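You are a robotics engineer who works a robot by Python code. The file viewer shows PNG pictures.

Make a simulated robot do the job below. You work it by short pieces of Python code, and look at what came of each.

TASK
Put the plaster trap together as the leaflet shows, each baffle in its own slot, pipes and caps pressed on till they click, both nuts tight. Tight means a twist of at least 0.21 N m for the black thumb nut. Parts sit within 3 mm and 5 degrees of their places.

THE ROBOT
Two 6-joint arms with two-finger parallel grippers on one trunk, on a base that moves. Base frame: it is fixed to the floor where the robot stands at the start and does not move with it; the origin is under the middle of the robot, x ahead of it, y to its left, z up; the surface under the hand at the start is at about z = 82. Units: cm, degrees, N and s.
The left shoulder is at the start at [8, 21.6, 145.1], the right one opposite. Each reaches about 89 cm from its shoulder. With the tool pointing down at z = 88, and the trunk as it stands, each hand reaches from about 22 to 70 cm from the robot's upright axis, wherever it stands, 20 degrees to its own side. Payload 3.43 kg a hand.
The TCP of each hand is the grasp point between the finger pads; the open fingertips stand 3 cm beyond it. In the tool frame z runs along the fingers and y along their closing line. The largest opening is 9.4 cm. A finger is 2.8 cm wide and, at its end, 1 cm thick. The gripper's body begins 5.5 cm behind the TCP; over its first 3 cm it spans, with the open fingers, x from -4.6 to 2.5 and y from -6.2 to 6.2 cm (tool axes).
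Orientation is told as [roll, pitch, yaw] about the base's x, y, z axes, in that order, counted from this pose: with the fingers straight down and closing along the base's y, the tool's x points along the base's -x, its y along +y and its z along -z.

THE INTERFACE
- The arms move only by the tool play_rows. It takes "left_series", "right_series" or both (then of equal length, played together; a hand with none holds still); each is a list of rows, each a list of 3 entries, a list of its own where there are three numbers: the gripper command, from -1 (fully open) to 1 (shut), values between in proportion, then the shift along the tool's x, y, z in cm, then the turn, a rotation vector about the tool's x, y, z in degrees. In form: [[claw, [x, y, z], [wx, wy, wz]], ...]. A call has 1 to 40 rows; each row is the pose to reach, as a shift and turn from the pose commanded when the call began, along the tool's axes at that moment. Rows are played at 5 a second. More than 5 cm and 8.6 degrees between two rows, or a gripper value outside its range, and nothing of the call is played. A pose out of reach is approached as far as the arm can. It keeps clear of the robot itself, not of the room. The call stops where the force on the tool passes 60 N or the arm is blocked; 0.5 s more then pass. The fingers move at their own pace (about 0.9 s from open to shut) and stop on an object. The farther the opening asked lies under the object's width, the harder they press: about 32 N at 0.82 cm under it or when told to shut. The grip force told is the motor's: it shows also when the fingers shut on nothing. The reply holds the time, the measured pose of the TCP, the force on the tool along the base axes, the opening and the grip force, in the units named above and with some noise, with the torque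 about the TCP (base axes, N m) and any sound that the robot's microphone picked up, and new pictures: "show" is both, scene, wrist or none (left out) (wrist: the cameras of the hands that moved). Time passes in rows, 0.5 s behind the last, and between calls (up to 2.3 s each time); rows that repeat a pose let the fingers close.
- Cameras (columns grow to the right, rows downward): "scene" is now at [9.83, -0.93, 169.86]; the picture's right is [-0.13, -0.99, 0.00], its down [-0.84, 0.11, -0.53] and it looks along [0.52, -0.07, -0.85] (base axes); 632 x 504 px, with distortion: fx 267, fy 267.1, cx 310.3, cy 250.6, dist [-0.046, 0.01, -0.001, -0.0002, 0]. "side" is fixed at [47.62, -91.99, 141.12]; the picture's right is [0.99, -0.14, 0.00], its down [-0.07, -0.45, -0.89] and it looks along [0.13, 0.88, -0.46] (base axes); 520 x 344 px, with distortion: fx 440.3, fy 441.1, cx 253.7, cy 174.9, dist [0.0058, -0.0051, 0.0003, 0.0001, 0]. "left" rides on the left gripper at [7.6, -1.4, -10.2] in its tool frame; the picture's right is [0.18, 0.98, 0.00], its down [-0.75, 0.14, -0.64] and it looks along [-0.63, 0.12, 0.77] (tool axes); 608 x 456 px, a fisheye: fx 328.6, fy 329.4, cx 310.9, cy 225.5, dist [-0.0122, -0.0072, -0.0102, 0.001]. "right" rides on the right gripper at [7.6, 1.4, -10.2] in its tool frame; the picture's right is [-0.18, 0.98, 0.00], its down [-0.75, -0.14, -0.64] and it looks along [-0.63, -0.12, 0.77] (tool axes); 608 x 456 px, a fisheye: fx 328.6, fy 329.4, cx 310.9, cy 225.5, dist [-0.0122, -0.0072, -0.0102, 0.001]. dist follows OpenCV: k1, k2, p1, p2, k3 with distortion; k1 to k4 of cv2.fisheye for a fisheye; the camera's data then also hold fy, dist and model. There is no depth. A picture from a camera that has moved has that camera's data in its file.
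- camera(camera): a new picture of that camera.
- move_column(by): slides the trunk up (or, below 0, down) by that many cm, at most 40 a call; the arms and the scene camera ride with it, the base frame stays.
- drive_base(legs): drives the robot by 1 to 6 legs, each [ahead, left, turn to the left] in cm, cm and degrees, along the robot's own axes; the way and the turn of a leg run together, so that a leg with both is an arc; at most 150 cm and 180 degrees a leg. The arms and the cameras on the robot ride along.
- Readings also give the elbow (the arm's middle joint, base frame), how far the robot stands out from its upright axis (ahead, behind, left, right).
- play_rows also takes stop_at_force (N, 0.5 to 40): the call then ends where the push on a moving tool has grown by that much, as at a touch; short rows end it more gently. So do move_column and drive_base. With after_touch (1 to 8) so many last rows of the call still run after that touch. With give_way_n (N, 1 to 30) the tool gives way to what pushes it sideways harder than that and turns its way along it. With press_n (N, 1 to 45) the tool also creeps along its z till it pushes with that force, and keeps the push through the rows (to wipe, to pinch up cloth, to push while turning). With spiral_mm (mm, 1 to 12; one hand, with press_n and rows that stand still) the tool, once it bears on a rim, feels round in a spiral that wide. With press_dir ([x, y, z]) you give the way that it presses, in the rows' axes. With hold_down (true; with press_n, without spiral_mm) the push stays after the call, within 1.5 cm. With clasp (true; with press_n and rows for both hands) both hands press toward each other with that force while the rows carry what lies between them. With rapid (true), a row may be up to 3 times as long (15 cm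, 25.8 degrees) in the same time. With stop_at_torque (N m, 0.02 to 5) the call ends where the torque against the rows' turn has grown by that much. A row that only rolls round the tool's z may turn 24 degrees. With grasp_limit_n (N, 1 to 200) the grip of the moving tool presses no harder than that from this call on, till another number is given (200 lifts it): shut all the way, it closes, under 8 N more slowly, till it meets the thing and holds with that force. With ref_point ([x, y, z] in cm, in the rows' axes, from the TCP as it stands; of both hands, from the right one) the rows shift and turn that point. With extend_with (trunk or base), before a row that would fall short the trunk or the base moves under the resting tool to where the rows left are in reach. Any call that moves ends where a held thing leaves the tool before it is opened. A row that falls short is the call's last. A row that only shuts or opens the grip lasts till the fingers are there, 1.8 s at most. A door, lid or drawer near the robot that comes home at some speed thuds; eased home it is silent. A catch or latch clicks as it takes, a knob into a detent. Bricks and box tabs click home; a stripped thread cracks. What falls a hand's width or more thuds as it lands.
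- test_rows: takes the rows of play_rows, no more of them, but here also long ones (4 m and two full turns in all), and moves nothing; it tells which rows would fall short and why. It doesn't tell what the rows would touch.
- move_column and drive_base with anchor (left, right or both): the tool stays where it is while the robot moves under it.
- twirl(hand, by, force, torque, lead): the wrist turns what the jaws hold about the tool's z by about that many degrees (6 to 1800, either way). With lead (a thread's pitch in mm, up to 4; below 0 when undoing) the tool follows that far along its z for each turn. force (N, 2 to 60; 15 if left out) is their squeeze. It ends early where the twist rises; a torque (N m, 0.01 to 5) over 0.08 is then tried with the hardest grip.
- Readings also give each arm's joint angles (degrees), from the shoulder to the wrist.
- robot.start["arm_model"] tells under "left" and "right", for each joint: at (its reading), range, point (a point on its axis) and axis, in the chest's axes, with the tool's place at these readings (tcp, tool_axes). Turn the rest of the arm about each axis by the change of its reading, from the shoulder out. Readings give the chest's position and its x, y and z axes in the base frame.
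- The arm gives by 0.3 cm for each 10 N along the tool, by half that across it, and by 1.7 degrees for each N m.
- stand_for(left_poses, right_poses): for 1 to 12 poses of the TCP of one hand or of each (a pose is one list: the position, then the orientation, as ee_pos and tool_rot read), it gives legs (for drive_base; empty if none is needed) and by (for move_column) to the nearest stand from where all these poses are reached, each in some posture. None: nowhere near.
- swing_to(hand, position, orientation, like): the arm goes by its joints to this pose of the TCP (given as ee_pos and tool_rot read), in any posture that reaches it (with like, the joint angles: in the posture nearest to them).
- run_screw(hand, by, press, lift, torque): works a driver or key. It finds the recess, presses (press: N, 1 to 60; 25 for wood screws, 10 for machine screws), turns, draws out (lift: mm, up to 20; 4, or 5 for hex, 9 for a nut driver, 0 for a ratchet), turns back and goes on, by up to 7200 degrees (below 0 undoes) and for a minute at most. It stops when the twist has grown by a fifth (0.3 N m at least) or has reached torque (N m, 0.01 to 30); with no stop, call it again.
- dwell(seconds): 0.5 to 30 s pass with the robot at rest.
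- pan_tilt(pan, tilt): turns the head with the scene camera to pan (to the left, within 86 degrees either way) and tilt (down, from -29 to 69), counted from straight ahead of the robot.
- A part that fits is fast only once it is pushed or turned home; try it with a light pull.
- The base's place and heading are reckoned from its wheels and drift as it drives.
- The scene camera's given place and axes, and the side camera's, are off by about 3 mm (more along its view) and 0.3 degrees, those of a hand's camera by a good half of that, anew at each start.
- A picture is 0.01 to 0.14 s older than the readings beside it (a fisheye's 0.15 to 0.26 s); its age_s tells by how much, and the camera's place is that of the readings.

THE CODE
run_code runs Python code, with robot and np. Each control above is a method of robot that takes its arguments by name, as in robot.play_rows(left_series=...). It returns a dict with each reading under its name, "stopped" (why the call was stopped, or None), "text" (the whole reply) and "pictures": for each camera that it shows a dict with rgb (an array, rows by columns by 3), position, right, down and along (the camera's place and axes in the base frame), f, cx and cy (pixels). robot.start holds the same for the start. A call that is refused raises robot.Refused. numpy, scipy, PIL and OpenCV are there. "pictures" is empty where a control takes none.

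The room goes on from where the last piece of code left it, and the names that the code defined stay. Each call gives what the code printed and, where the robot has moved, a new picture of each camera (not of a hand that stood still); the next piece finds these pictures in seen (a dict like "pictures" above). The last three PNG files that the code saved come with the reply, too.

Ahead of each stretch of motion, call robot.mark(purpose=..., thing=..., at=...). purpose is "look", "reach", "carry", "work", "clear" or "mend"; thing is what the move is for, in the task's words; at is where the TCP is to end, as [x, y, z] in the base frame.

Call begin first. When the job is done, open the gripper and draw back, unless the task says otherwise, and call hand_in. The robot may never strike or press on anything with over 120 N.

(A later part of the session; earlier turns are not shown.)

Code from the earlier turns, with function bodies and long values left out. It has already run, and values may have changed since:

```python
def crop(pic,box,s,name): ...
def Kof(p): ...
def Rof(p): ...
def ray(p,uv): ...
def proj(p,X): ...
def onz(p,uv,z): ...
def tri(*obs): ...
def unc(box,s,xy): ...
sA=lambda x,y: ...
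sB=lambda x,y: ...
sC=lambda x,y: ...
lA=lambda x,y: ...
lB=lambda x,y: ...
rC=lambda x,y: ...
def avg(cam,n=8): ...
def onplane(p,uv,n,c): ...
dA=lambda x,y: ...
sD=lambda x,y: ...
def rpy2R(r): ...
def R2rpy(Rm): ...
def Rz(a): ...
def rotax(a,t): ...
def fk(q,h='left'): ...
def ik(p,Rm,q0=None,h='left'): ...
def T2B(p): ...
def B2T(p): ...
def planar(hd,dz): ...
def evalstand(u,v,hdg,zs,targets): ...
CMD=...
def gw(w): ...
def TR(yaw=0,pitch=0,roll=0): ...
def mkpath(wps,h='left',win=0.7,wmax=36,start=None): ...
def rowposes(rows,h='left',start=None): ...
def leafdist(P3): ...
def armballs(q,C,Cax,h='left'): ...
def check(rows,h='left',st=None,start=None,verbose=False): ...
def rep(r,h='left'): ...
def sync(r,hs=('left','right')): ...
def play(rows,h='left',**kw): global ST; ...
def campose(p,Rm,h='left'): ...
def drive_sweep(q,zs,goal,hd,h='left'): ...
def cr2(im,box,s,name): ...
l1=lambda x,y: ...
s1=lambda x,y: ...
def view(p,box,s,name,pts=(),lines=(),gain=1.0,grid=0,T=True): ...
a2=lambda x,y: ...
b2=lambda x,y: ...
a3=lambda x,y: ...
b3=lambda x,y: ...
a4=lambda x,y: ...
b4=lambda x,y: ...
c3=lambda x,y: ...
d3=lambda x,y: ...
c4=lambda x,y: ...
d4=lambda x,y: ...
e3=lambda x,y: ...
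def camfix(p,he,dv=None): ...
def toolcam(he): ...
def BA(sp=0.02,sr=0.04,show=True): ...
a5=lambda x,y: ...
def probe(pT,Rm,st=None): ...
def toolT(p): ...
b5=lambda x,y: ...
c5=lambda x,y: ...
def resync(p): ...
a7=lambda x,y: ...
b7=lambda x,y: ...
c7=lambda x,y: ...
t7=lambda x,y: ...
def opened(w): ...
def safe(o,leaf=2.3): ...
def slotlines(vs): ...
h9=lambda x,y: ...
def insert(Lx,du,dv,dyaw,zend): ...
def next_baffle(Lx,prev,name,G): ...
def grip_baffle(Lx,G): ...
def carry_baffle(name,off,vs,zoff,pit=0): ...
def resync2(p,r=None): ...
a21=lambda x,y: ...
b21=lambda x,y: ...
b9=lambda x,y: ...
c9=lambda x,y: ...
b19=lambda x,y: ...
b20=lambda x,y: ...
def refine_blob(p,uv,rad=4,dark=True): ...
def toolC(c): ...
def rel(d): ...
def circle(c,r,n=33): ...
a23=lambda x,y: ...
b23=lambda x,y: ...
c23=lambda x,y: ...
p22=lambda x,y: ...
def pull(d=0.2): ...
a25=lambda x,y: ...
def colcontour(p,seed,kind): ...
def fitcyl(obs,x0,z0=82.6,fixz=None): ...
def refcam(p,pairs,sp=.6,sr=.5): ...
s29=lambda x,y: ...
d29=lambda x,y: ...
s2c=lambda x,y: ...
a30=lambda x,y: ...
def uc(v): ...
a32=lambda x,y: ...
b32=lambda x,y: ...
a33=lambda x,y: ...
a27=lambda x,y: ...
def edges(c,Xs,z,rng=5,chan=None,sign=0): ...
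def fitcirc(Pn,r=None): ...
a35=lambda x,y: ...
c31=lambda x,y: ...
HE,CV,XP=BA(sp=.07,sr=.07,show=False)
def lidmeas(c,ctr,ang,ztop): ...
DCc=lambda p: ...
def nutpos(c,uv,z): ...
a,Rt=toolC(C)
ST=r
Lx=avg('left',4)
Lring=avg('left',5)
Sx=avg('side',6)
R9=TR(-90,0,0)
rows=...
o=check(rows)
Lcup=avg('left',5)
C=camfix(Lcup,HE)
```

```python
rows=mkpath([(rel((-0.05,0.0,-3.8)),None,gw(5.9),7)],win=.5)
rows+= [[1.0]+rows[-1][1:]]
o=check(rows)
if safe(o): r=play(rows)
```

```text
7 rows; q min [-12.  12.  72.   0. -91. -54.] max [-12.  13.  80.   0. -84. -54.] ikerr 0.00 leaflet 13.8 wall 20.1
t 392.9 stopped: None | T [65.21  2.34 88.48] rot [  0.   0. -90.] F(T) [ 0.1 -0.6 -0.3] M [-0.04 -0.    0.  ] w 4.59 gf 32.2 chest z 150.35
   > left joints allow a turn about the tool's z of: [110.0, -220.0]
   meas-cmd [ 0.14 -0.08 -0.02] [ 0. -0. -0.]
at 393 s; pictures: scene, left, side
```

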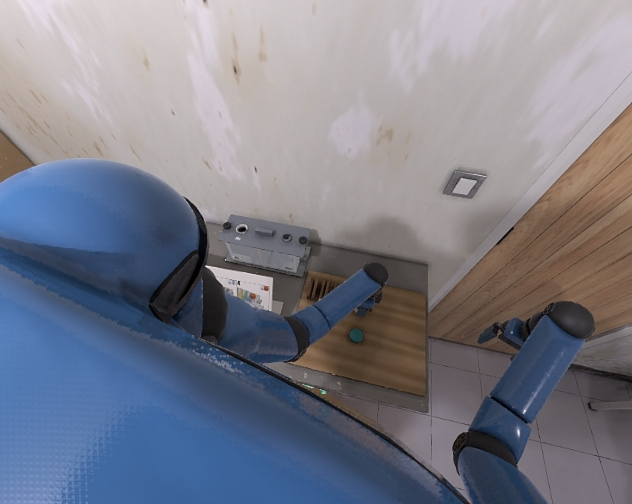

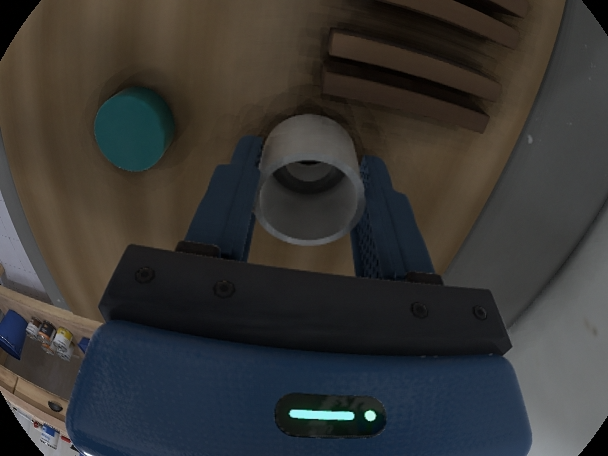

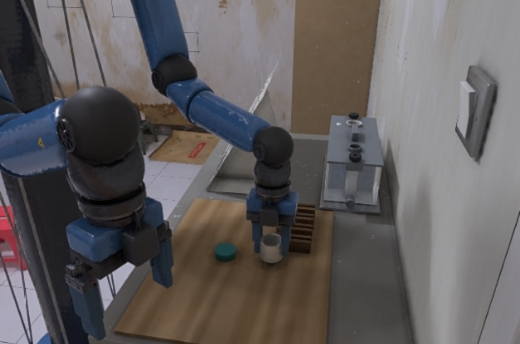

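```python
Lg=avg('left',5); C=camfix(Lg,HE); tp=toolT(Lg); print(tp,B2T(CMD['left'][0]))
for z in (87.6,87.8,88.0):
    Pn=edges(C,circle((65.24,2.46,z),1.98,73),z,rng=3); x,e=fitcirc(Pn); print(z,len(Pn),x,e,x[:2]-tp[0][:2])
view(C,(245,105,375,255),6,'a.png',lines=[circle((tp[0][0],tp[0][1],87.8),2.35),circle((tp[0][0],tp[0][1],83.9),2.35)],gain=2.0)
# teal cap from both pictures
for Lp in (Lcup,Lg):
    Cc=camfix(Lp,HE)
    for z in (84.0,84.15,84.3):
        c0=(55.3,2.6,z)
        Pn=edges(Cc,circle(c0,2.25,73),z,rng=5,chan=(-1,.5,.5)); print(z,len(Pn),fitcirc(Pn))
view(C,(85,75,185,180),7,'b.png',lines=[circle((55.4,2.65,84.2),2.25),circle((55.4,2.65,82.6),2.25)],gain=2.2)
```

```text
(array([65.22,  2.33, 88.54]), array([  0.  ,  -0.01, -89.89])) [65.07  2.42 88.5 ]
87.6 55 [65.24  2.43  1.98] 0.07436345450897774 [0.02 0.11]
87.8 48 [65.23  2.45  2.  ] 0.058857787400024786 [0.01 0.13]
88.0 43 [65.22  2.28  2.03] 0.013364005064224749 [ 0.01 -0.04]
84.0 73 (array([55.36,  2.65,  2.3 ]), np.float64(0.007614815377352535))
84.15 73 (array([55.42,  2.71,  2.28]), np.float64(0.007503190158248962))
84.3 73 (array([55.49,  2.77,  2.26]), np.float64(0.007838167882543878))
84.0 58 (array([55.14,  2.31,  2.33]), np.float64(0.009628465432579558))
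84.15 73 (array([55.23,  2.38,  2.31]), np.float64(0.008762725731069398))
84.3 73 (array([55.31,  2.46,  2.28]), np.float64(0.009610743992344961))
at 393 s; pictures: a.png, b.png
```

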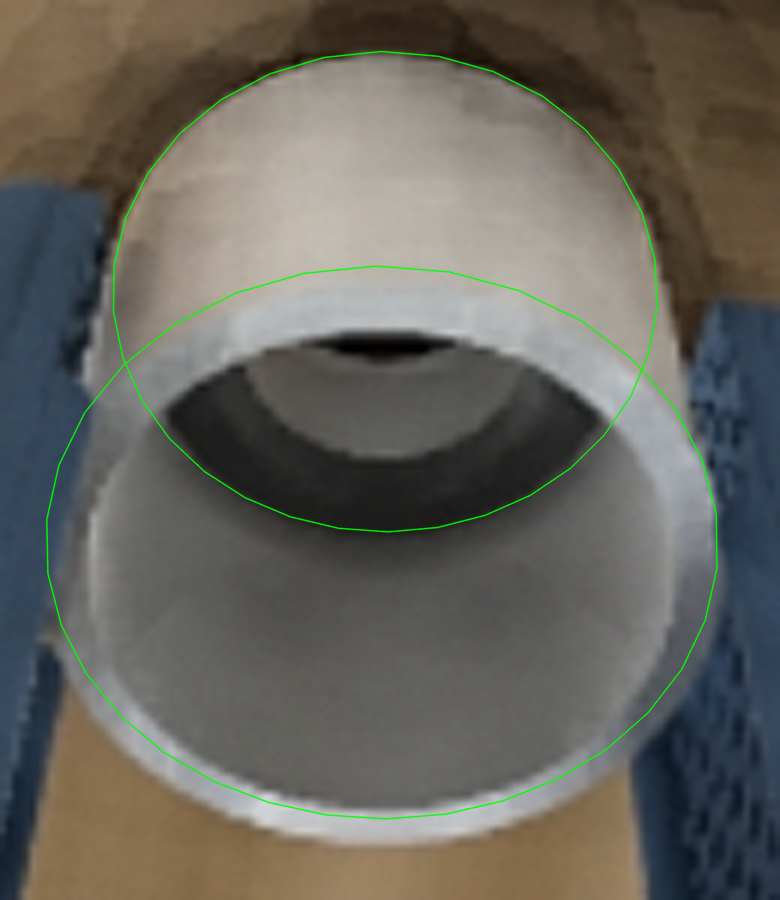

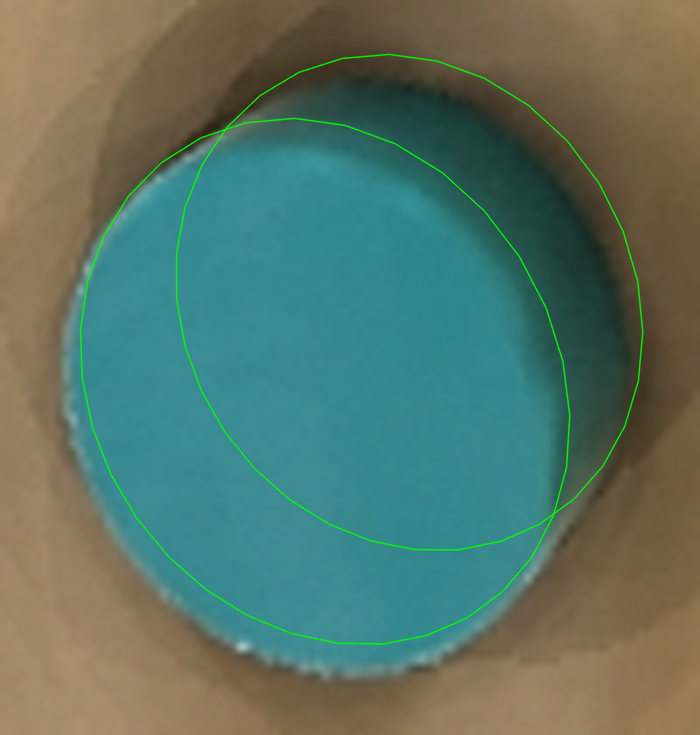

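```python
robot.mark(purpose='carry',thing='white inlet pipe',at=[float(x) for x in T2B(np.array([81.05,51.9,101.0]))])
rows=mkpath([(rel((0,0,4.8)),None,None,12),(T2B(np.array([73.5,19,104.0])),None,None,20),(T2B(np.array([78.5,40,106.2])),None,None,20),(T2B(np.array([81.05,51.93,106.0])),None,None,14),(T2B(np.array([81.05,51.93,103.3])),None,None,5)],win=.7)
rows+=[rows[-1]]
o=check(rows)
P=np.array([B2T(p) for p,_ in rowposes(rows,'left')]); print(P.round(1))
if safe(o): r=play(rows)
```

```text
25 rows; q min [ -12.   11.   63.   -0. -112. -116.] max [ 50.  36.  96.   0. -85. -54.] ikerr 0.00 leaflet 5.0 wall 4.1
[[ 65.1   2.4  88.6]
 [ 65.1   2.4  89.5]
 [ 65.1   2.5  91.5]
 [ 65.7   3.6  93.7]
 [ 66.9   6.1  95.7]
 [ 68.5   9.1  97.6]
 [ 70.   12.1  99.5]
 [ 71.5  15.1 101.5]
 [ 73.   18.2 103.2]
 [ 74.1  21.7 104.2]
 [ 75.   25.4 104.7]
 [ 75.9  29.1 105.1]
 [ 76.8  32.9 105.5]
 [ 77.7  36.6 105.8]
 [ 78.5  40.  106.1]
 [ 79.1  42.9 106.1]
 [ 79.7  45.5 106.1]
 [ 80.3  48.2 106.1]
 [ 80.8  50.6 105.9]
 [ 81.   51.7 105.4]
 [ 81.   51.9 104.5]
 [ 81.   51.9 103.7]
 [ 81.   51.9 103.3]
 [ 81.   51.9 103.3]
 [ 81.   51.9 103.3]]
t 398.0 stopped: None | T [ 81.25  51.93 103.2 ] rot [  0.   0. -90.] F(T) [ 0.26 -0.44  0.  ] M [-0.03 -0.   -0.02] w 4.59 gf 32.1 chest z 150.35
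   > left joints allow a turn about the tool's z of: [50.0, -280.0]
   meas-cmd [ 0.2 -0.  -0.1] [ 0. -0. -0.]
at 398 s; pictures: scene, left, side
```

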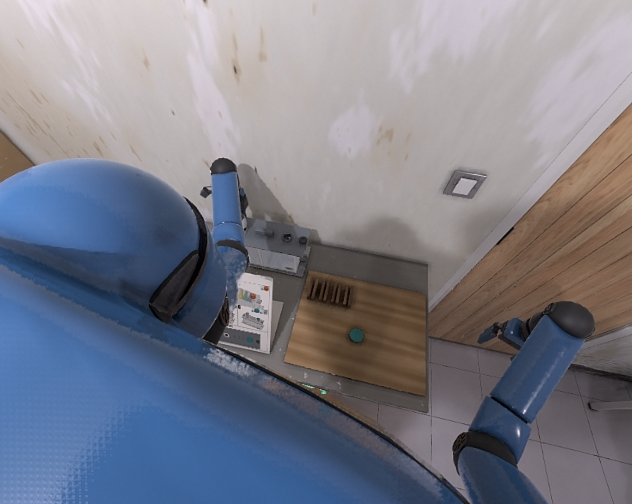

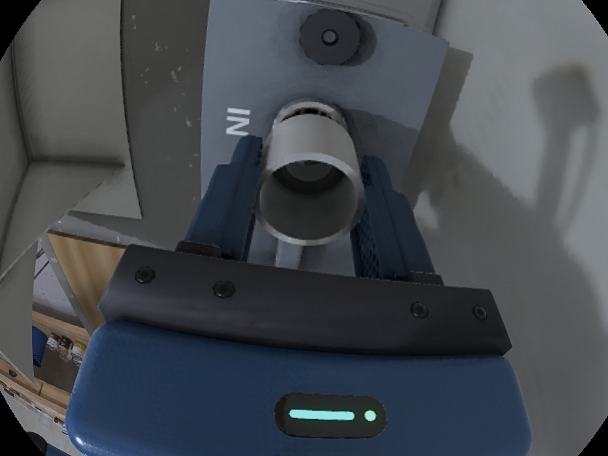

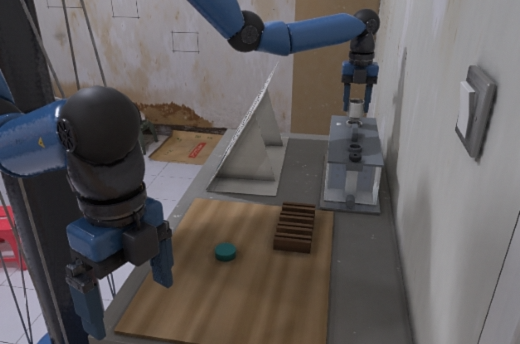

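```python
Lx=avg('left',5); C=camfix(Lx,HE); tp=toolT(Lx); print(tp,B2T(CMD['left'][0])); a,Rt=toolC(C); print('toolC',a)
t=tp[0]
view(C,(255,0,375,150),7,'a.png',lines=[circle((t[0],t[1],96.25),2.24),circle((t[0],t[1],t[2]-4.64),2.35),circle((80.94,57.95,97.0),.45)],gain=1.3)
Pn=edges(C,circle((80.94,57.95,97.0),.45,41),97.0,rng=3); print(fitcirc(Pn), fitcirc(Pn,.45))
Cr=camfix(Lring,HE);Pn=edges(Cr,circle((80.94,57.95,97.0),.45,41),97.0,rng=2); print(fitcirc(Pn), fitcirc(Pn,.45))
```

```text
(array([ 81.14,  51.94, 103.1 ]), array([ -0.03,  -0.02, -90.06])) [ 81.05  51.93 103.3 ]
Traceback (most recent call last):
  File "code99", line 1, in <module>
    Lx=avg('left',5); C=camfix(Lx,HE); tp=toolT(Lx); print(tp,B2T(CMD['left'][0])); a,Rt=toolC(C); print('toolC',a)
                                                                                         ~~~~~^^^
  File "code46", line 4, in toolC
    tc=toolcam(HE);Rt=Rof(c)@Rof(tc).T;return B2T(c['position']-Rt@tc['position']),Rt
  File "code19", line 42, in toolcam
    c=dict(P['left']);c['position']=MT.copy();c['right'],c['down'],c['along']=MR.T;return camfix(c,he)
           ~^^^^^^^^
IndexError: only integers, slices (`:`), ellipsis (`...`), numpy.newaxis (`None`) and integer or boolean arrays are valid indices
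at 398 s; pictures: none, as the robot has not moved
```

```python
P=robot.start['pictures']
a,Rt=toolC(C); print('toolC',a)
t=tp[0]
view(C,(255,0,375,150),7,'a.png',lines=[circle((t[0],t[1],96.25),2.24),circle((t[0],t[1],t[2]-4.64),2.35),circle((80.94,57.95,97.0),.45)],gain=1.3)
Pn=edges(C,circle((80.94,57.95,97.0),.45,41),97.0,rng=3); print(fitcirc(Pn), fitcirc(Pn,.45))
Cr=camfix(Lring,HE);Pn=edges(Cr,circle((80.94,57.95,97.0),.45,41),97.0,rng=2); print(fitcirc(Pn), fitcirc(Pn,.45))
```

```text
toolC [ 81.14  51.94 103.1 ]
(array([80.95, 57.94,  0.35]), np.float64(0.015193123825461619)) (array([80.97, 57.84,  2.  ]), np.float64(0.08677872186551294))
(array([80.96, 57.91,  0.42]), np.float64(0.015862329102384054)) (array([80.95, 57.92,  2.  ]), np.float64(0.02651432823073402))
at 398 s; pictures: a.png
```

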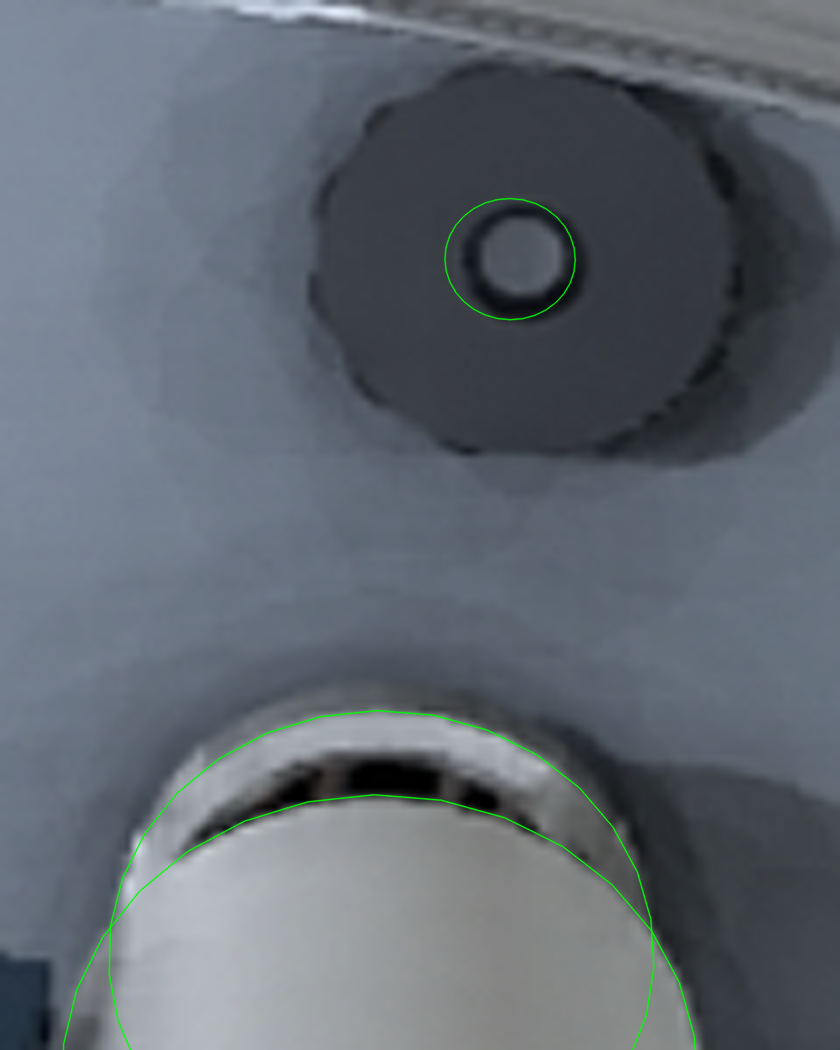

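```python
robot.mark(purpose='work',thing='white inlet pipe',at=[float(x) for x in T2B(np.array([81.1,51.93,100.8]))])
rows=mkpath([(rel((0,0,-1.0)),None,None,2.5),(rel((0,0,-2.9)),None,None,1.8)],win=.3)
o=check(rows)
r=play(rows,stop_at_force=8)
```

```text
9 rows; q min [  50.   35.   57.   -0.  -98. -116.] max [  50.   36.   62.   -0.  -93. -116.] ikerr 0.00 leaflet 7.7 wall 4.1
t 400.6 stopped: stopped in row 9 (left hand): the force on the tool changed by as much as was asked; the commanded pose now lies on the row's line, as far along as the tool got | T [ 81.05  51.92 100.74] rot [  0.   0. -90.] F(T) [ 0.25 -0.12  2.  ] M [-0.05  0.08  0.03] w 4.59 gf 32.1 chest z 150.37
   > left joints allow a turn about the tool's z of: [50.0, -280.0]
   > heard: snap
   > stopped in row 9 (left hand): the force on the tool changed by as much as was asked; the commanded pose now lies on the row's line, as far along as the tool got
   meas-cmd [0. 0. 0.] [0. 0. 0.]
at 401 s; pictures: scene, left, side
```

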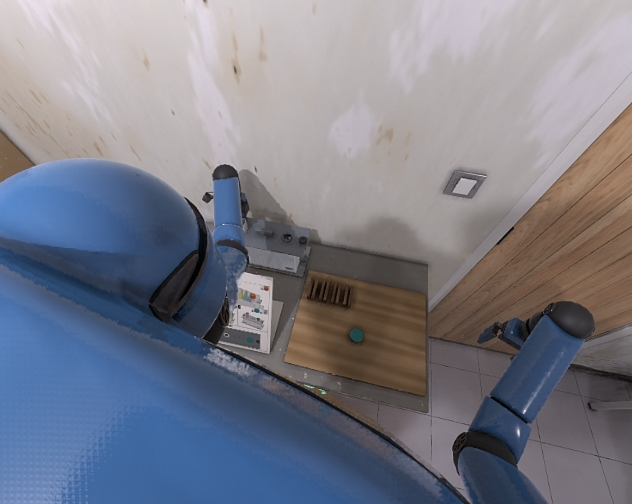

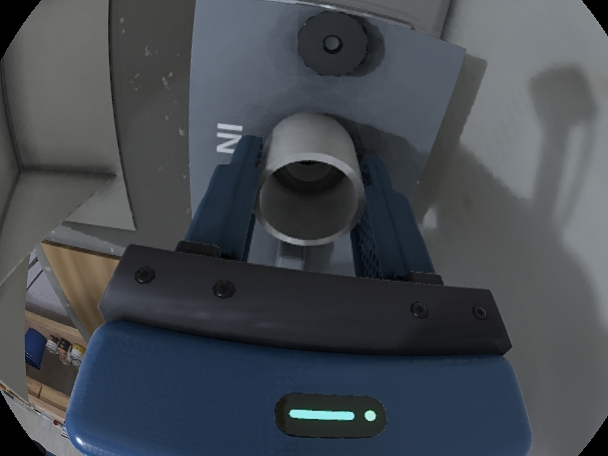

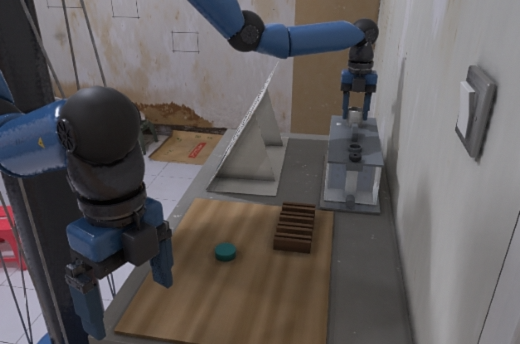

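```python
Lx=avg('left',3); resync2(Lx); CMD['left'][2]=1.0; print(B2T(CMD['left'][0]))
r=pull(0.22)
print(r['left_mean force'] if 'left_mean force' in r else '')
```

```text
[ 81.12  51.91 100.82]
t 401.5 stopped: None | T [ 81.05  51.92 100.74] rot [  0.   0. -90.] F(T) [-1.58 -0.34 -3.5 ] M [-0.03 -0.05  0.  ] w 4.59 gf 32.0 chest z 150.25
   > left joints allow a turn about the tool's z of: [50.0, -280.0]
   meas-cmd [-0.07  0.02 -0.3 ] [ 0.03 -0.03 -0.02]
[0.18, 0.39, -1.98]
at 402 s; pictures: scene, side
```

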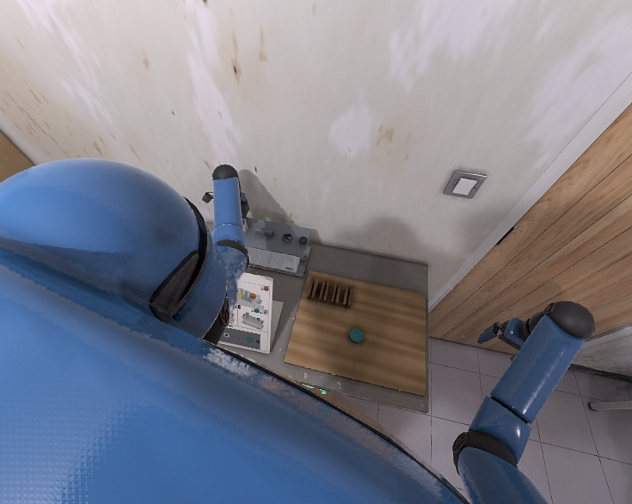

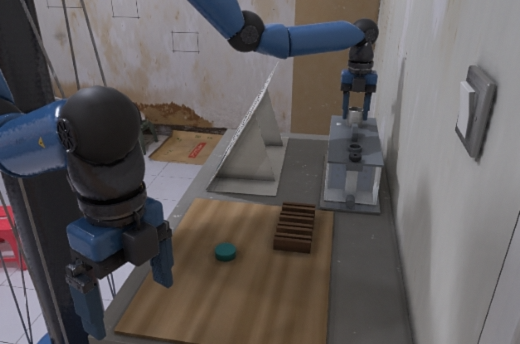

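```python
robot.mark(purpose='clear',thing='white inlet pipe',at=[float(x) for x in T2B(np.array([81.0,51.5,105.0]))])
rows0,s0=opened(6.6)
rows=rows0+mkpath([(rel((0,0,3.6)),None,None,10),(T2B(np.array([80.0,47,105.2])),None,None,14)],win=.5,start=s0)
o=check(rows)
# next stretch, checked ahead
R9=CMD['left'][1]
s1=[T2B(np.array([80.0,47,105.2])),R9,gw(6.6)]
rows2=mkpath([(T2B(np.array([75.0,28,103.5])),None,None,22),(T2B(np.array([56.3,3.8,93.5])),None,None,22),(T2B(np.array([55.4,2.55,92.0])),None,None,10),(T2B(np.array([55.4,2.55,89.5])),None,None,6)],win=.7,start=s1)
o2=check(rows2,start=s1)
# one flowing path
rowsA=rows0+mkpath([(rel((0,0,4.0)),None,None,10),(T2B(np.array([79.5,45,105.2])),None,None,18),(T2B(np.array([75.0,28,103.5])),None,None,22),(T2B(np.array([56.3,3.8,93.5])),None,None,22),(T2B(np.array([55.4,2.55,92.0])),None,None,10),(T2B(np.array([55.4,2.55,89.5])),None,None,6)],win=.6,start=s0)
rowsA+=[rowsA[-1]]
oA=check(rowsA)
print(np.array([B2T(p) for p,_ in rowposes(rowsA,'left')]).round(1))
```

```text
8 rows; q min [  46.   30.   59.    0. -105. -115.] max [  50.   36.   75.    0.  -94. -111.] ikerr 0.00 leaflet 7.6 wall 4.1
19 rows; q min [ -21.   -1.   76.    0. -110. -111.] max [ 46.  30. 102.   0. -89. -45.] ikerr 0.00 leaflet 4.4 wall 5.2
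24 rows; q min [ -21.   -1.   59.    0. -110. -115.] max [ 50.  36. 102.   0. -89. -45.] ikerr 0.00 leaflet 4.4 wall 4.1
[[ 81.1  51.9 101. ]
 [ 81.1  51.9 101.2]
 [ 81.1  51.9 102.2]
 [ 81.1  51.7 103.9]
 [ 80.7  50.  105. ]
 [ 79.9  46.8 105.1]
 [ 79.   43.1 105. ]
 [ 77.9  39.1 104.6]
 [ 76.9  35.  104.2]
 [ 75.7  31.  103.8]
 [ 74.2  27.2 103. ]
 [ 71.8  23.9 101.8]
 [ 69.4  20.7 100.5]
 [ 66.9  17.5  99.2]
 [ 64.4  14.3  97.8]
 [ 61.9  11.1  96.5]
 [ 59.4   7.9  95.2]
 [ 57.2   4.9  93.8]
 [ 55.8   3.1  92.5]
 [ 55.4   2.6  91.3]
 [ 55.4   2.6  90.2]
 [ 55.4   2.6  89.6]
 [ 55.4   2.6  89.5]
 [ 55.4   2.6  89.5]]
at 402 s; pictures: none, as the robot has not moved
```

```python
rows=rows0+mkpath([(rel((0,0,3.2)),None,None,10),(T2B(np.array([80.8,50.5,105.0])),None,None,10)],win=.4,start=s0)
o=check(rows)
if safe(o):
    r=play(rows)
    Lup=avg('left',3)
    robot.mark(purpose='reach',thing='teal cap',at=[float(x) for x in T2B(np.array([55.4,2.55,86.1]))])
    rows=mkpath([(T2B(np.array([75.0,28,103.5])),None,None,22),(T2B(np.array([56.3,3.8,93.5])),None,None,22),(T2B(np.array([55.4,2.55,92.0])),None,None,10),(T2B(np.array([55.4,2.55,89.5])),None,None,6)],win=.7)
    rows+=[rows[-1]]
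    o=check(rows)
    if safe(o) and not r['stopped']: r=play(rows)
    view(Lup,(220,60,400,260),5,'b.png',gain=1.3)
```

```text
6 rows; q min [  49.   34.   59.    0. -102. -115.] max [  50.   36.   68.    0.  -94. -114.] ikerr 0.00 leaflet 7.9 wall 4.1
t 403.5 stopped: None | T [ 80.9   50.56 104.94] rot [  0.   0. -90.] F(T) [-0.21 -0.92  0.9 ] M [-0.02  0.   -0.01] w 6.59 gf 0.0 chest z 150.45
   > left joints allow a turn about the tool's z of: [50.0, -280.0]
   meas-cmd [ 0.1   0.06 -0.06] [ 0.03 -0.03 -0.02]
21 rows; q min [ -21.   -1.   68.    0. -110. -114.] max [ 49.  34. 102.   0. -89. -45.] ikerr 0.00 leaflet 4.6 wall 4.4
t 407.8 stopped: None | T [55.46  2.53 89.38] rot [  0.   0. -90.] F(T) [ 1.01 -0.18  0.3 ] M [-0.03 -0.02  0.02] w 6.59 gf 0.1 chest z 150.45
   > left joints allow a turn about the tool's z of: [120.0, -210.0]
   meas-cmd [ 0.06 -0.02 -0.12] [ 0.03 -0.03 -0.02]
at 408 s; pictures: scene, left, side, b.png
```

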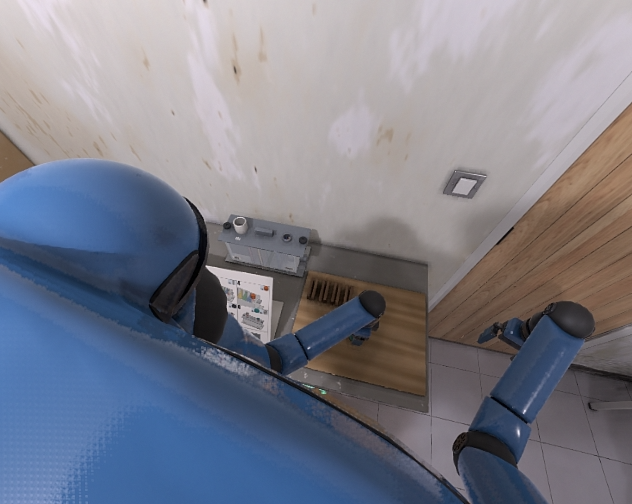

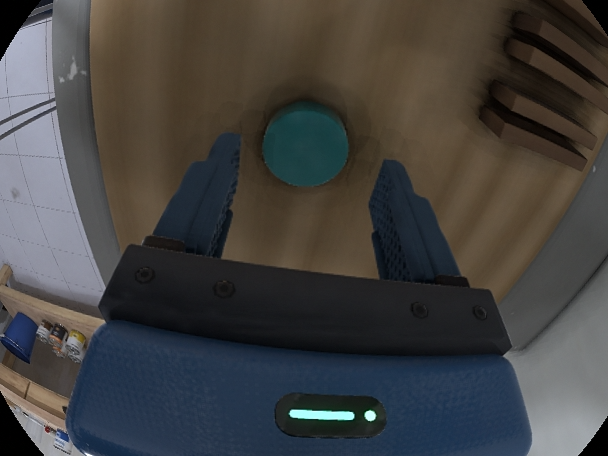

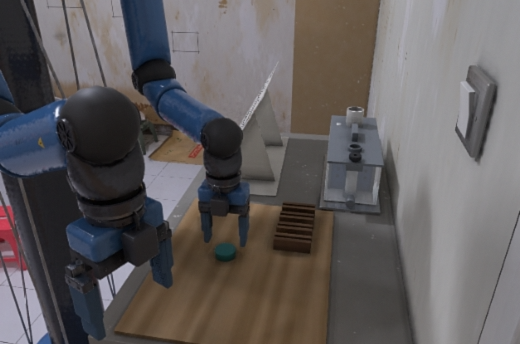

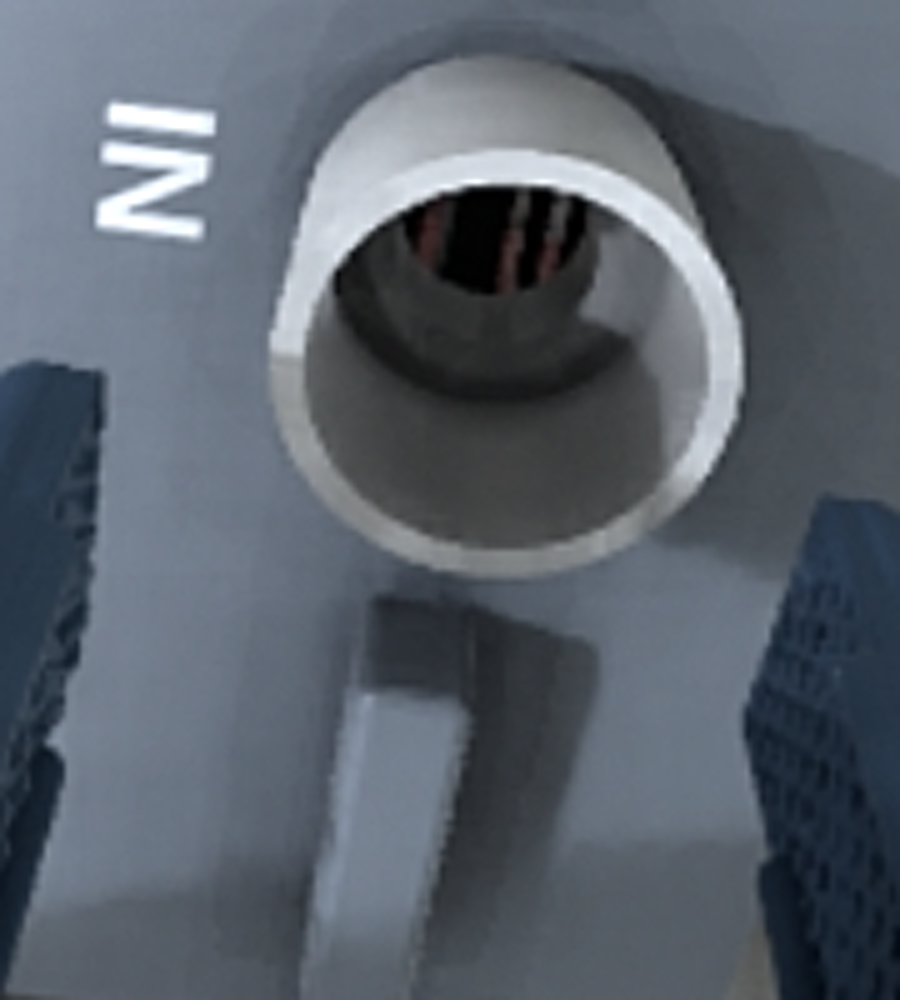

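```python
Lcap=avg('left',5); C=camfix(Lcap,HE); tp=toolT(Lcap); print(tp,B2T(CMD['left'][0]))
for z in (84.1,84.3,84.5):
    Pn=edges(C,circle((55.4,2.55,z),2.27,73),z,rng=4,chan=(-1,.5,.5)); x,e=fitcirc(Pn); print(z,len(Pn),x,e,x[:2]-tp[0][:2])
Pn=edges(C,circle((55.4,2.55,84.3),2.27,73),84.3,rng=4,chan=(-1,.5,.5)); x,e=fitcirc(Pn)
view(C,(250,85,365,200),7,'a.png',lines=[circle((x[0],x[1],84.3),x[2]),circle((x[0],x[1],82.6),x[2])],gain=2.2)
```

```text
(array([55.49,  2.54, 89.47]), array([ -0.04,  -0.06, -90.  ])) [55.4   2.55 89.5 ]
84.1 73 [55.29  2.45  2.31] 0.010101448845696304 [-0.2  -0.08]
84.3 73 [55.28  2.55  2.28] 0.010242287733576383 [-0.21  0.02]
84.5 73 [55.26  2.65  2.25] 0.008567699174593102 [-0.23  0.12]
at 408 s; pictures: a.png
```

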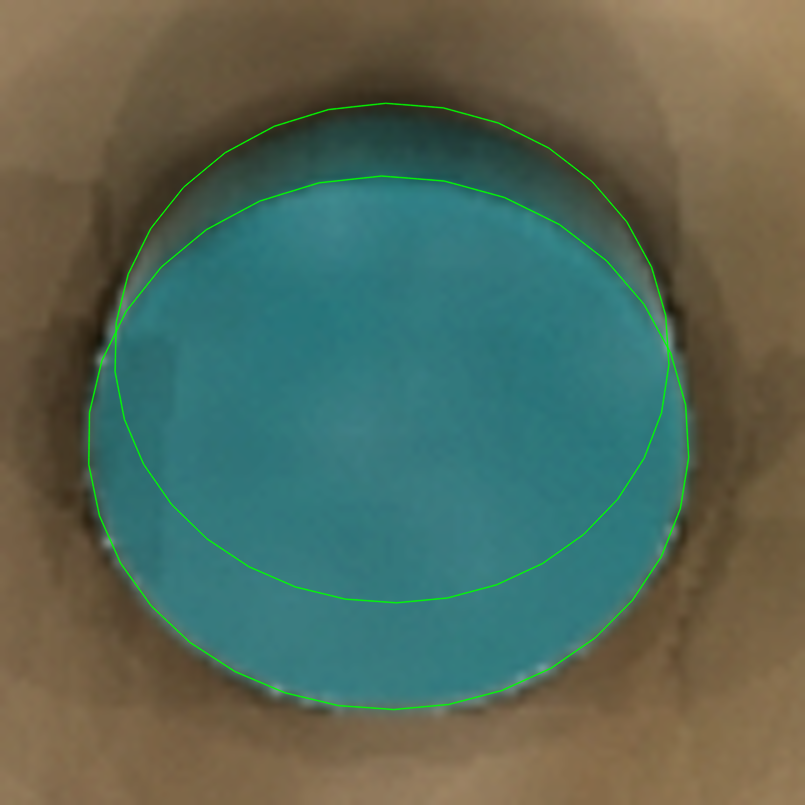

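```python
rows=mkpath([(rel((-0.18,0.0,-3.38)),None,gw(5.8),6)],win=.5)
rows+= [[1.0]+rows[-1][1:]]
o=check(rows)
if safe(o): r=play(rows)
Lg=avg('left',5); C=camfix(Lg,HE); tp=toolT(Lg); print(tp,B2T(CMD['left'][0]))
t=tp[0]
for z in (84.1,84.3,84.5):
    Pn=edges(C,circle((t[0],t[1],z),2.27,73),z,rng=4,chan=(-1,.5,.5)); x,e=fitcirc(Pn); print(z,len(Pn),x,e,x[:2]-tp[0][:2])
view(C,(245,115,375,245),7,'a.png',lines=[circle((t[0],t[1],84.3),2.28),circle((t[0],t[1],82.6),2.28)],gain=2.2)
```

```text
7 rows; q min [-21.   0.  82.   0. -89. -45.] max [-21.   1.  89.   0. -83. -44.] ikerr 0.00 leaflet 15.6 wall 29.8
t 410.5 stopped: None | T [55.34  2.65 86.04] rot [ -0.3   0.2 -90. ] F(T) [0.05 0.76 0.1 ] M [-0.01  0.02  0.02] w 4.44 gf 31.4 chest z 150.45
   > left joints allow a turn about the tool's z of: [120.0, -210.0]
   meas-cmd [ 0.12  0.1  -0.08] [ 0.32  0.19 -0.02]
(array([55.33,  2.57, 86.02]), array([ -0.18,   0.13, -90.  ])) [55.22  2.55 86.12]
84.1 67 [55.33  2.43  2.32] 0.016141562256606345 [ 0.   -0.15]
84.3 68 [55.31  2.56  2.28] 0.017425692952596883 [-0.02 -0.02]
84.5 67 [55.29  2.69  2.25] 0.01251271468991444 [-0.04  0.11]
at 411 s; pictures: scene, left, side, a.png
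```

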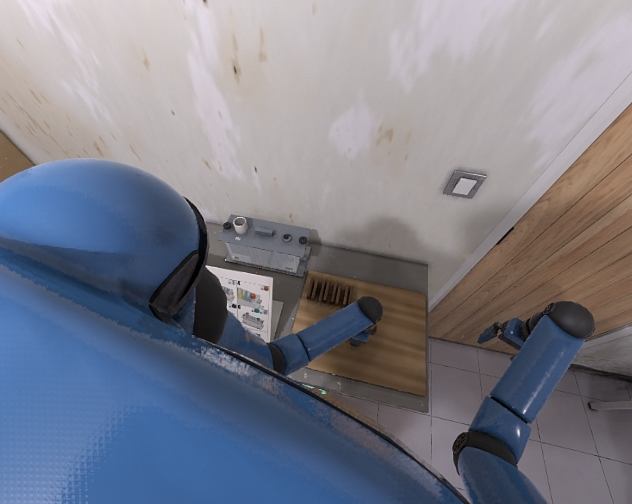

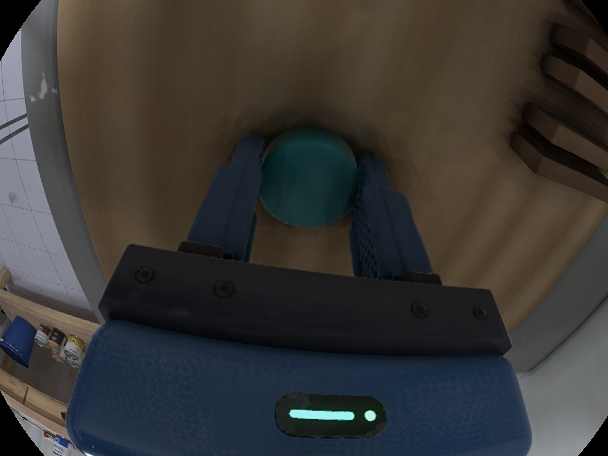

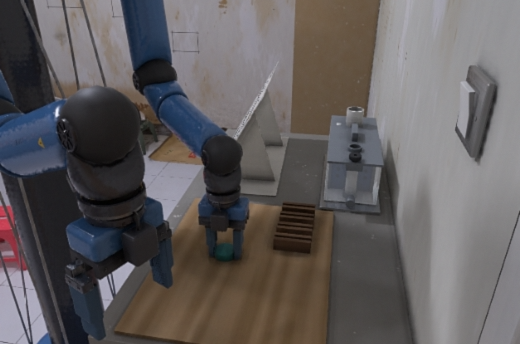

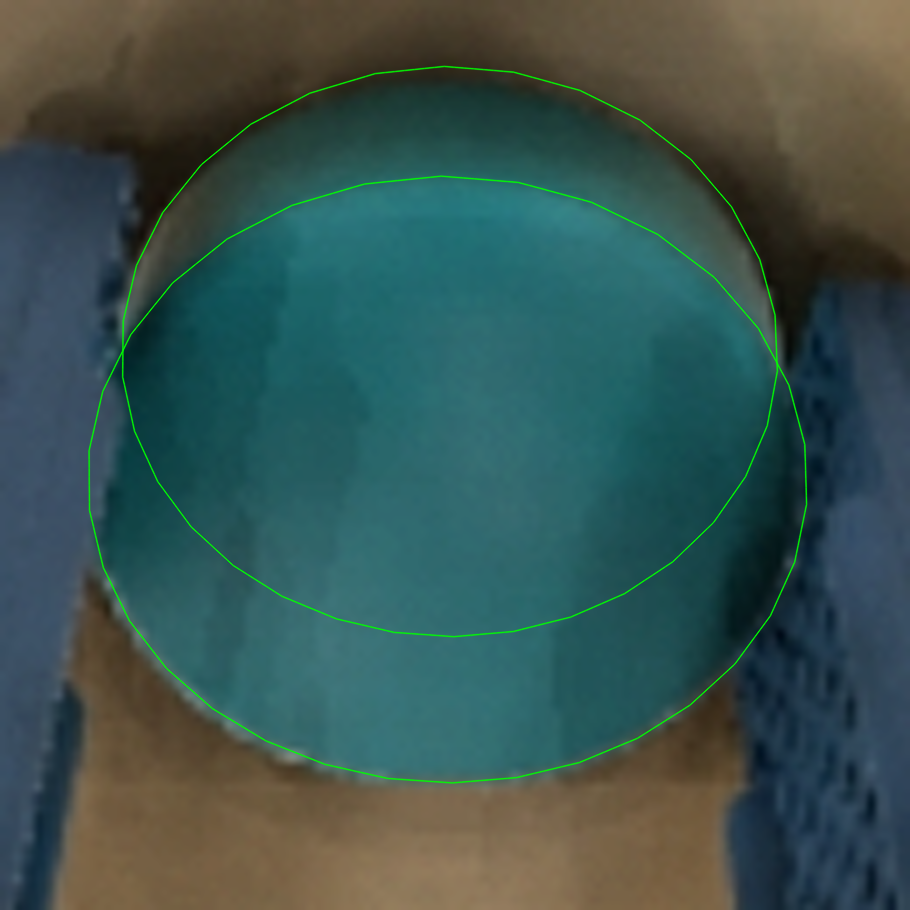

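```python
robot.mark(purpose='carry',thing='teal cap',at=[float(x) for x in T2B(np.array([81.15,33.92,99.5]))])
rows=mkpath([(rel((0,0,3.0)),None,None,12),(T2B(np.array([74.0,22.5,103.0])),None,None,20),(T2B(np.array([81.05,31.0,103.4])),None,None,14),(T2B(np.array([81.05,31.3,102.2])),None,None,4)],win=.7)
rows+=[rows[-1]]
o=check(rows)
print(np.array([B2T(p) for p,_ in rowposes(rows,'left')]).round(1))
if safe(o): r=play(rows)
```

```text
19 rows; q min [ -21.   -0.   77.    0. -109.  -94.] max [ 29.  25.  98.   0. -83. -44.] ikerr 0.00 leaflet 5.0 wall 4.1
[[ 55.2   2.6  86.2]
 [ 55.3   2.6  87.1]
 [ 55.9   3.2  89. ]
 [ 57.7   5.2  90.9]
 [ 60.1   7.7  92.7]
 [ 62.5  10.3  94.5]
 [ 65.   12.9  96.3]
 [ 67.4  15.5  98.1]
 [ 69.9  18.1  99.9]
 [ 72.3  20.7 101.7]
 [ 74.4  23.1 102.8]
 [ 76.3  25.3 103.1]
 [ 78.1  27.4 103.2]
 [ 79.7  29.4 103.3]
 [ 80.8  30.8 103.1]
 [ 81.   31.2 102.5]
 [ 81.   31.3 102.2]
 [ 81.   31.3 102.2]
 [ 81.   31.3 102.2]]
t 414.5 stopped: None | T [ 81.1   31.33 102.18] rot [ -0.1   0.  -89.9] F(T) [-0.32  0.63 -0.6 ] M [-0.04  0.01 -0.01] w 4.44 gf 32.5 chest z 150.45
   > left joints allow a turn about the tool's z of: [70.0, -260.0]
   meas-cmd [ 0.05  0.03 -0.02] [0.07 0.07 0.08]
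at 414 s; pictures: scene, left, side
```

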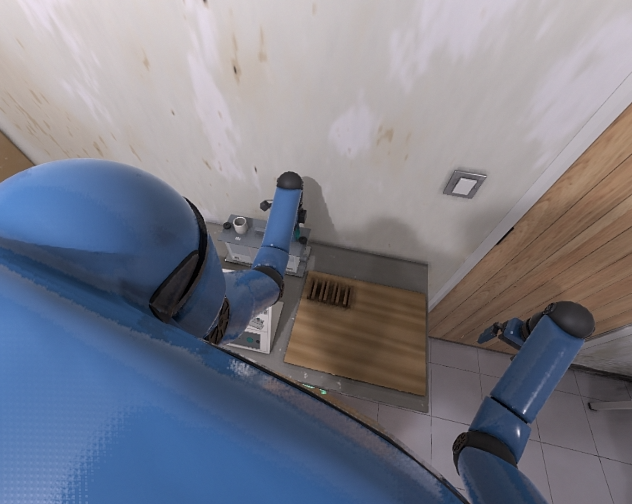

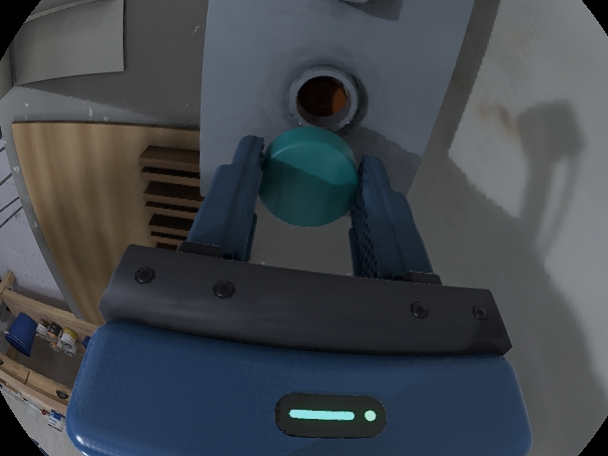

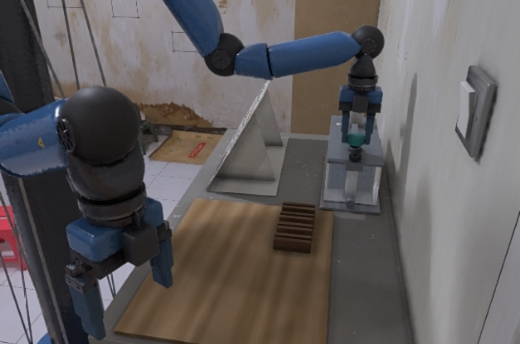

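```python
Lcol=avg('left',6); C=camfix(Lcol,HE); tp=toolT(Lcol); print(tp,B2T(CMD['left'][0])); t=tp[0]
view(C,(275,50,375,150),9,'a.png',lines=[circle((81.15,33.92,96.45),1.6),circle((81.15,33.92,96.45),2.0)],gain=1.8)
view(C,(275,50,375,150),9,'b.png',gain=1.8)
for z in (84.3,):
    zz=t[2]-1.72
    Pn=edges(C,circle((t[0],t[1],zz),2.27,73),zz,rng=4,chan=(-1,.5,.5)); x,e=fitcirc(Pn); print('cap',len(Pn),x,e,x[:2]-tp[0][:2])
```

```text
(array([ 81.15,  31.55, 102.15]), array([ -0.12,  -0.02, -89.98])) [ 81.05  31.3  102.2 ]
cap 68 [81.12 31.52  2.26] 0.026580858326605394 [-0.03 -0.03]
at 414 s; pictures: a.png, b.png
```

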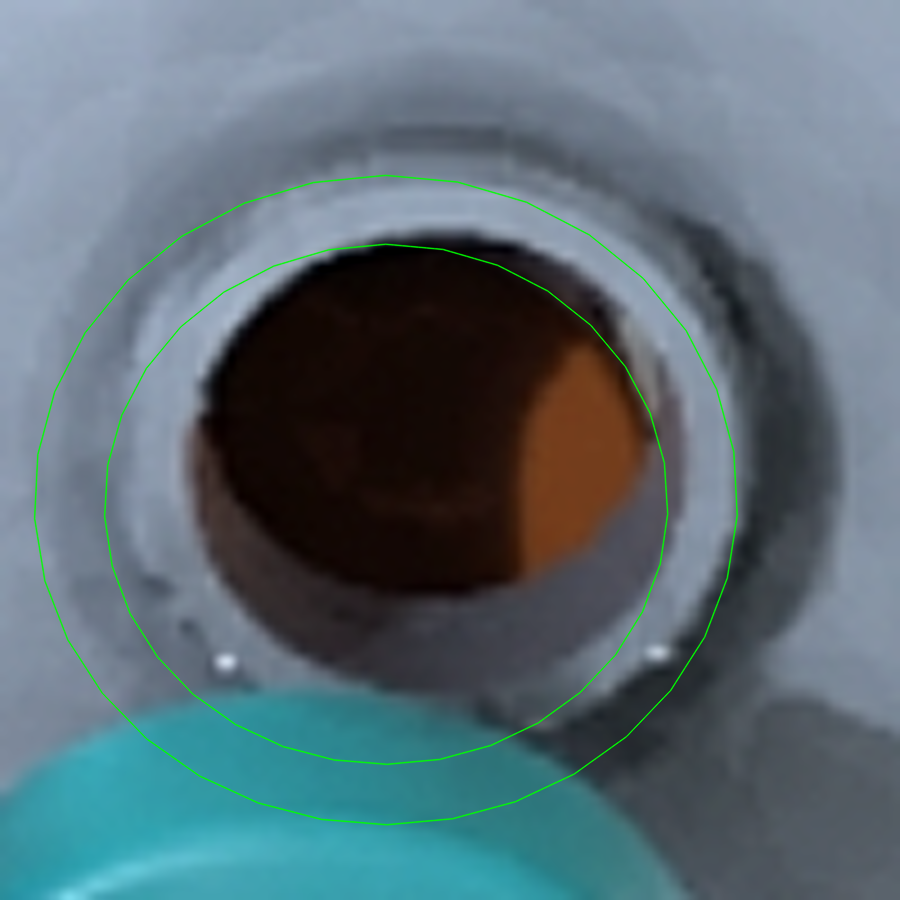

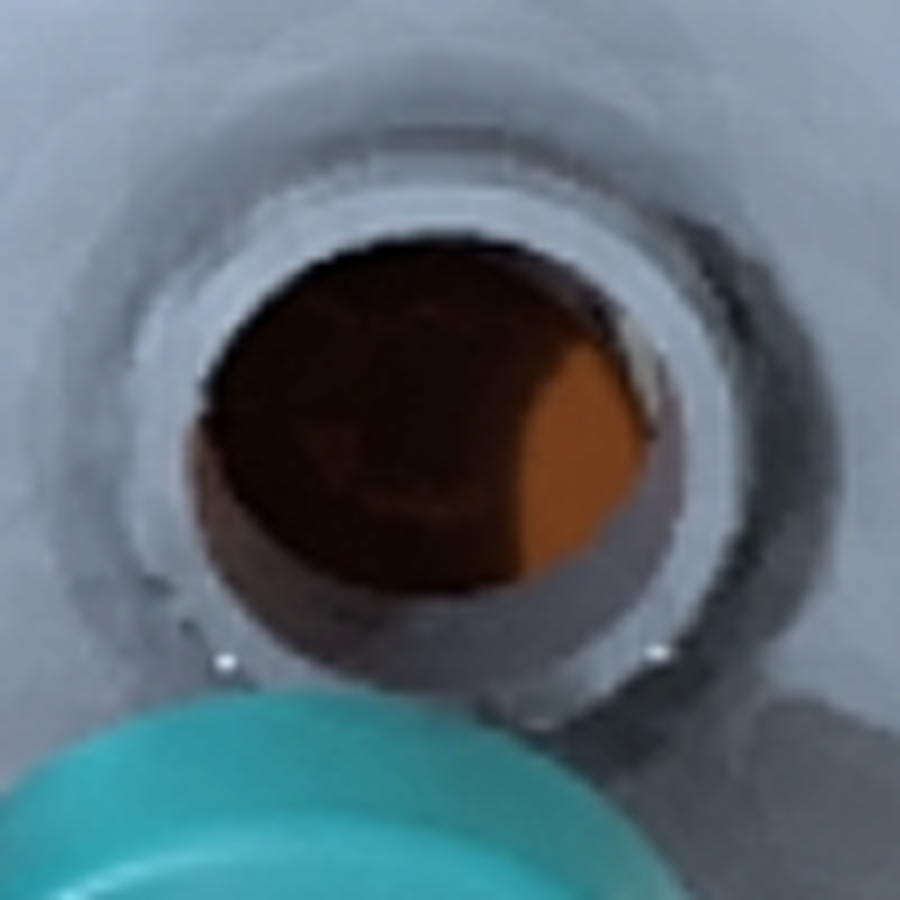

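```python
pts=[(184,460),(686,460),(440,232),(440,692),(240,315),(215,575),(310,668),(660,570),(590,650),(560,262)]
for z in (96.3,96.45,96.6,96.8):
    Pn=np.array([B2T(onz(C,unc((275,50),9,p),z)) for p in pts]); x,e=fitcirc(Pn); print(z,x,e,x[:2]-t[:2])
    Pn=edges(C,circle((x[0],x[1],z),x[2],73),z,rng=1.5); x,e=fitcirc(Pn); print('   ',len(Pn),x,e,x[:2]-t[:2])
# the lid's hole underside and the joint-angle FK as a cross-check
print(B2T(np.array(ST['left_ee_pos'])))
```

```text
96.3 [81.39 34.18  1.43] 0.0063201471711406 [0.24 2.63]
    70 [81.4  34.19  1.42] 0.008659429373257255 [0.25 2.64]
96.45 [81.37 34.23  1.42] 0.006261409541444829 [0.23 2.68]
    70 [81.39 34.23  1.41] 0.008582981931727796 [0.24 2.69]
96.6 [81.36 34.27  1.41] 0.006202666429400483 [0.21 2.73]
    70 [81.37 34.28  1.39] 0.00850651990825102 [0.22 2.73]
96.8 [81.34 34.34  1.39] 0.006124337659214718 [0.19 2.79]
    70 [81.35 34.35  1.38] 0.00840454682758729 [0.2 2.8]
[ 81.1   31.33 102.18]
at 414 s; pictures: none, as the robot has not moved
```

```python
rows=mkpath([(rel((0.23,2.69,-0.6)),None,None,6),(rel((0.23,2.69,-1.5)),None,None,3)],win=.4)
o=check(rows)
if safe(o): r=play(rows)
if not r['stopped']:
    robot.mark(purpose='work',thing='teal cap',at=[float(x) for x in T2B(np.array([81.3,34.0,99.0]))])
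    rows=mkpath([(rel((0,0,-2.1)),None,None,1.8)],win=.3)
    r=play(rows,stop_at_force=8)
```

```text
6 rows; q min [  29.   25.   74.    0. -103.  -97.] max [  32.   26.   77.    0. -100.  -94.] ikerr 0.00 leaflet 5.2 wall 3.9
t 415.8 stopped: None | T [ 81.35  33.93 100.66] rot [ -0.1   0.  -89.9] F(T) [ 0.04 -0.41  0.7 ] M [-0.02 -0.03  0.  ] w 4.44 gf 32.4 chest z 150.45
   > left joints allow a turn about the tool's z of: [70.0, -270.0]
   meas-cmd [ 0.07 -0.06 -0.04] [0.07 0.07 0.08]
t 417.8 stopped: stopped in row 7 (left hand): the force on the tool changed by as much as was asked; the commanded pose now lies on the row's line, as far along as the tool got | T [81.28 34.08 99.14] rot [ -0.2   0.1 -89.9] F(T) [-1.11  2.89  1.1 ] M [ 0.07 -0.03  0.  ] w 4.44 gf 32.4 chest z 150.31
   > left joints allow a turn about the tool's z of: [70.0, -270.0]
   > stopped in row 7 (left hand): the force on the tool changed by as much as was asked; the commanded pose now lies on the row's line, as far along as the tool got
   meas-cmd [0. 0. 0.] [0. 0. 0.]
at 418 s; pictures: scene, left, side
```

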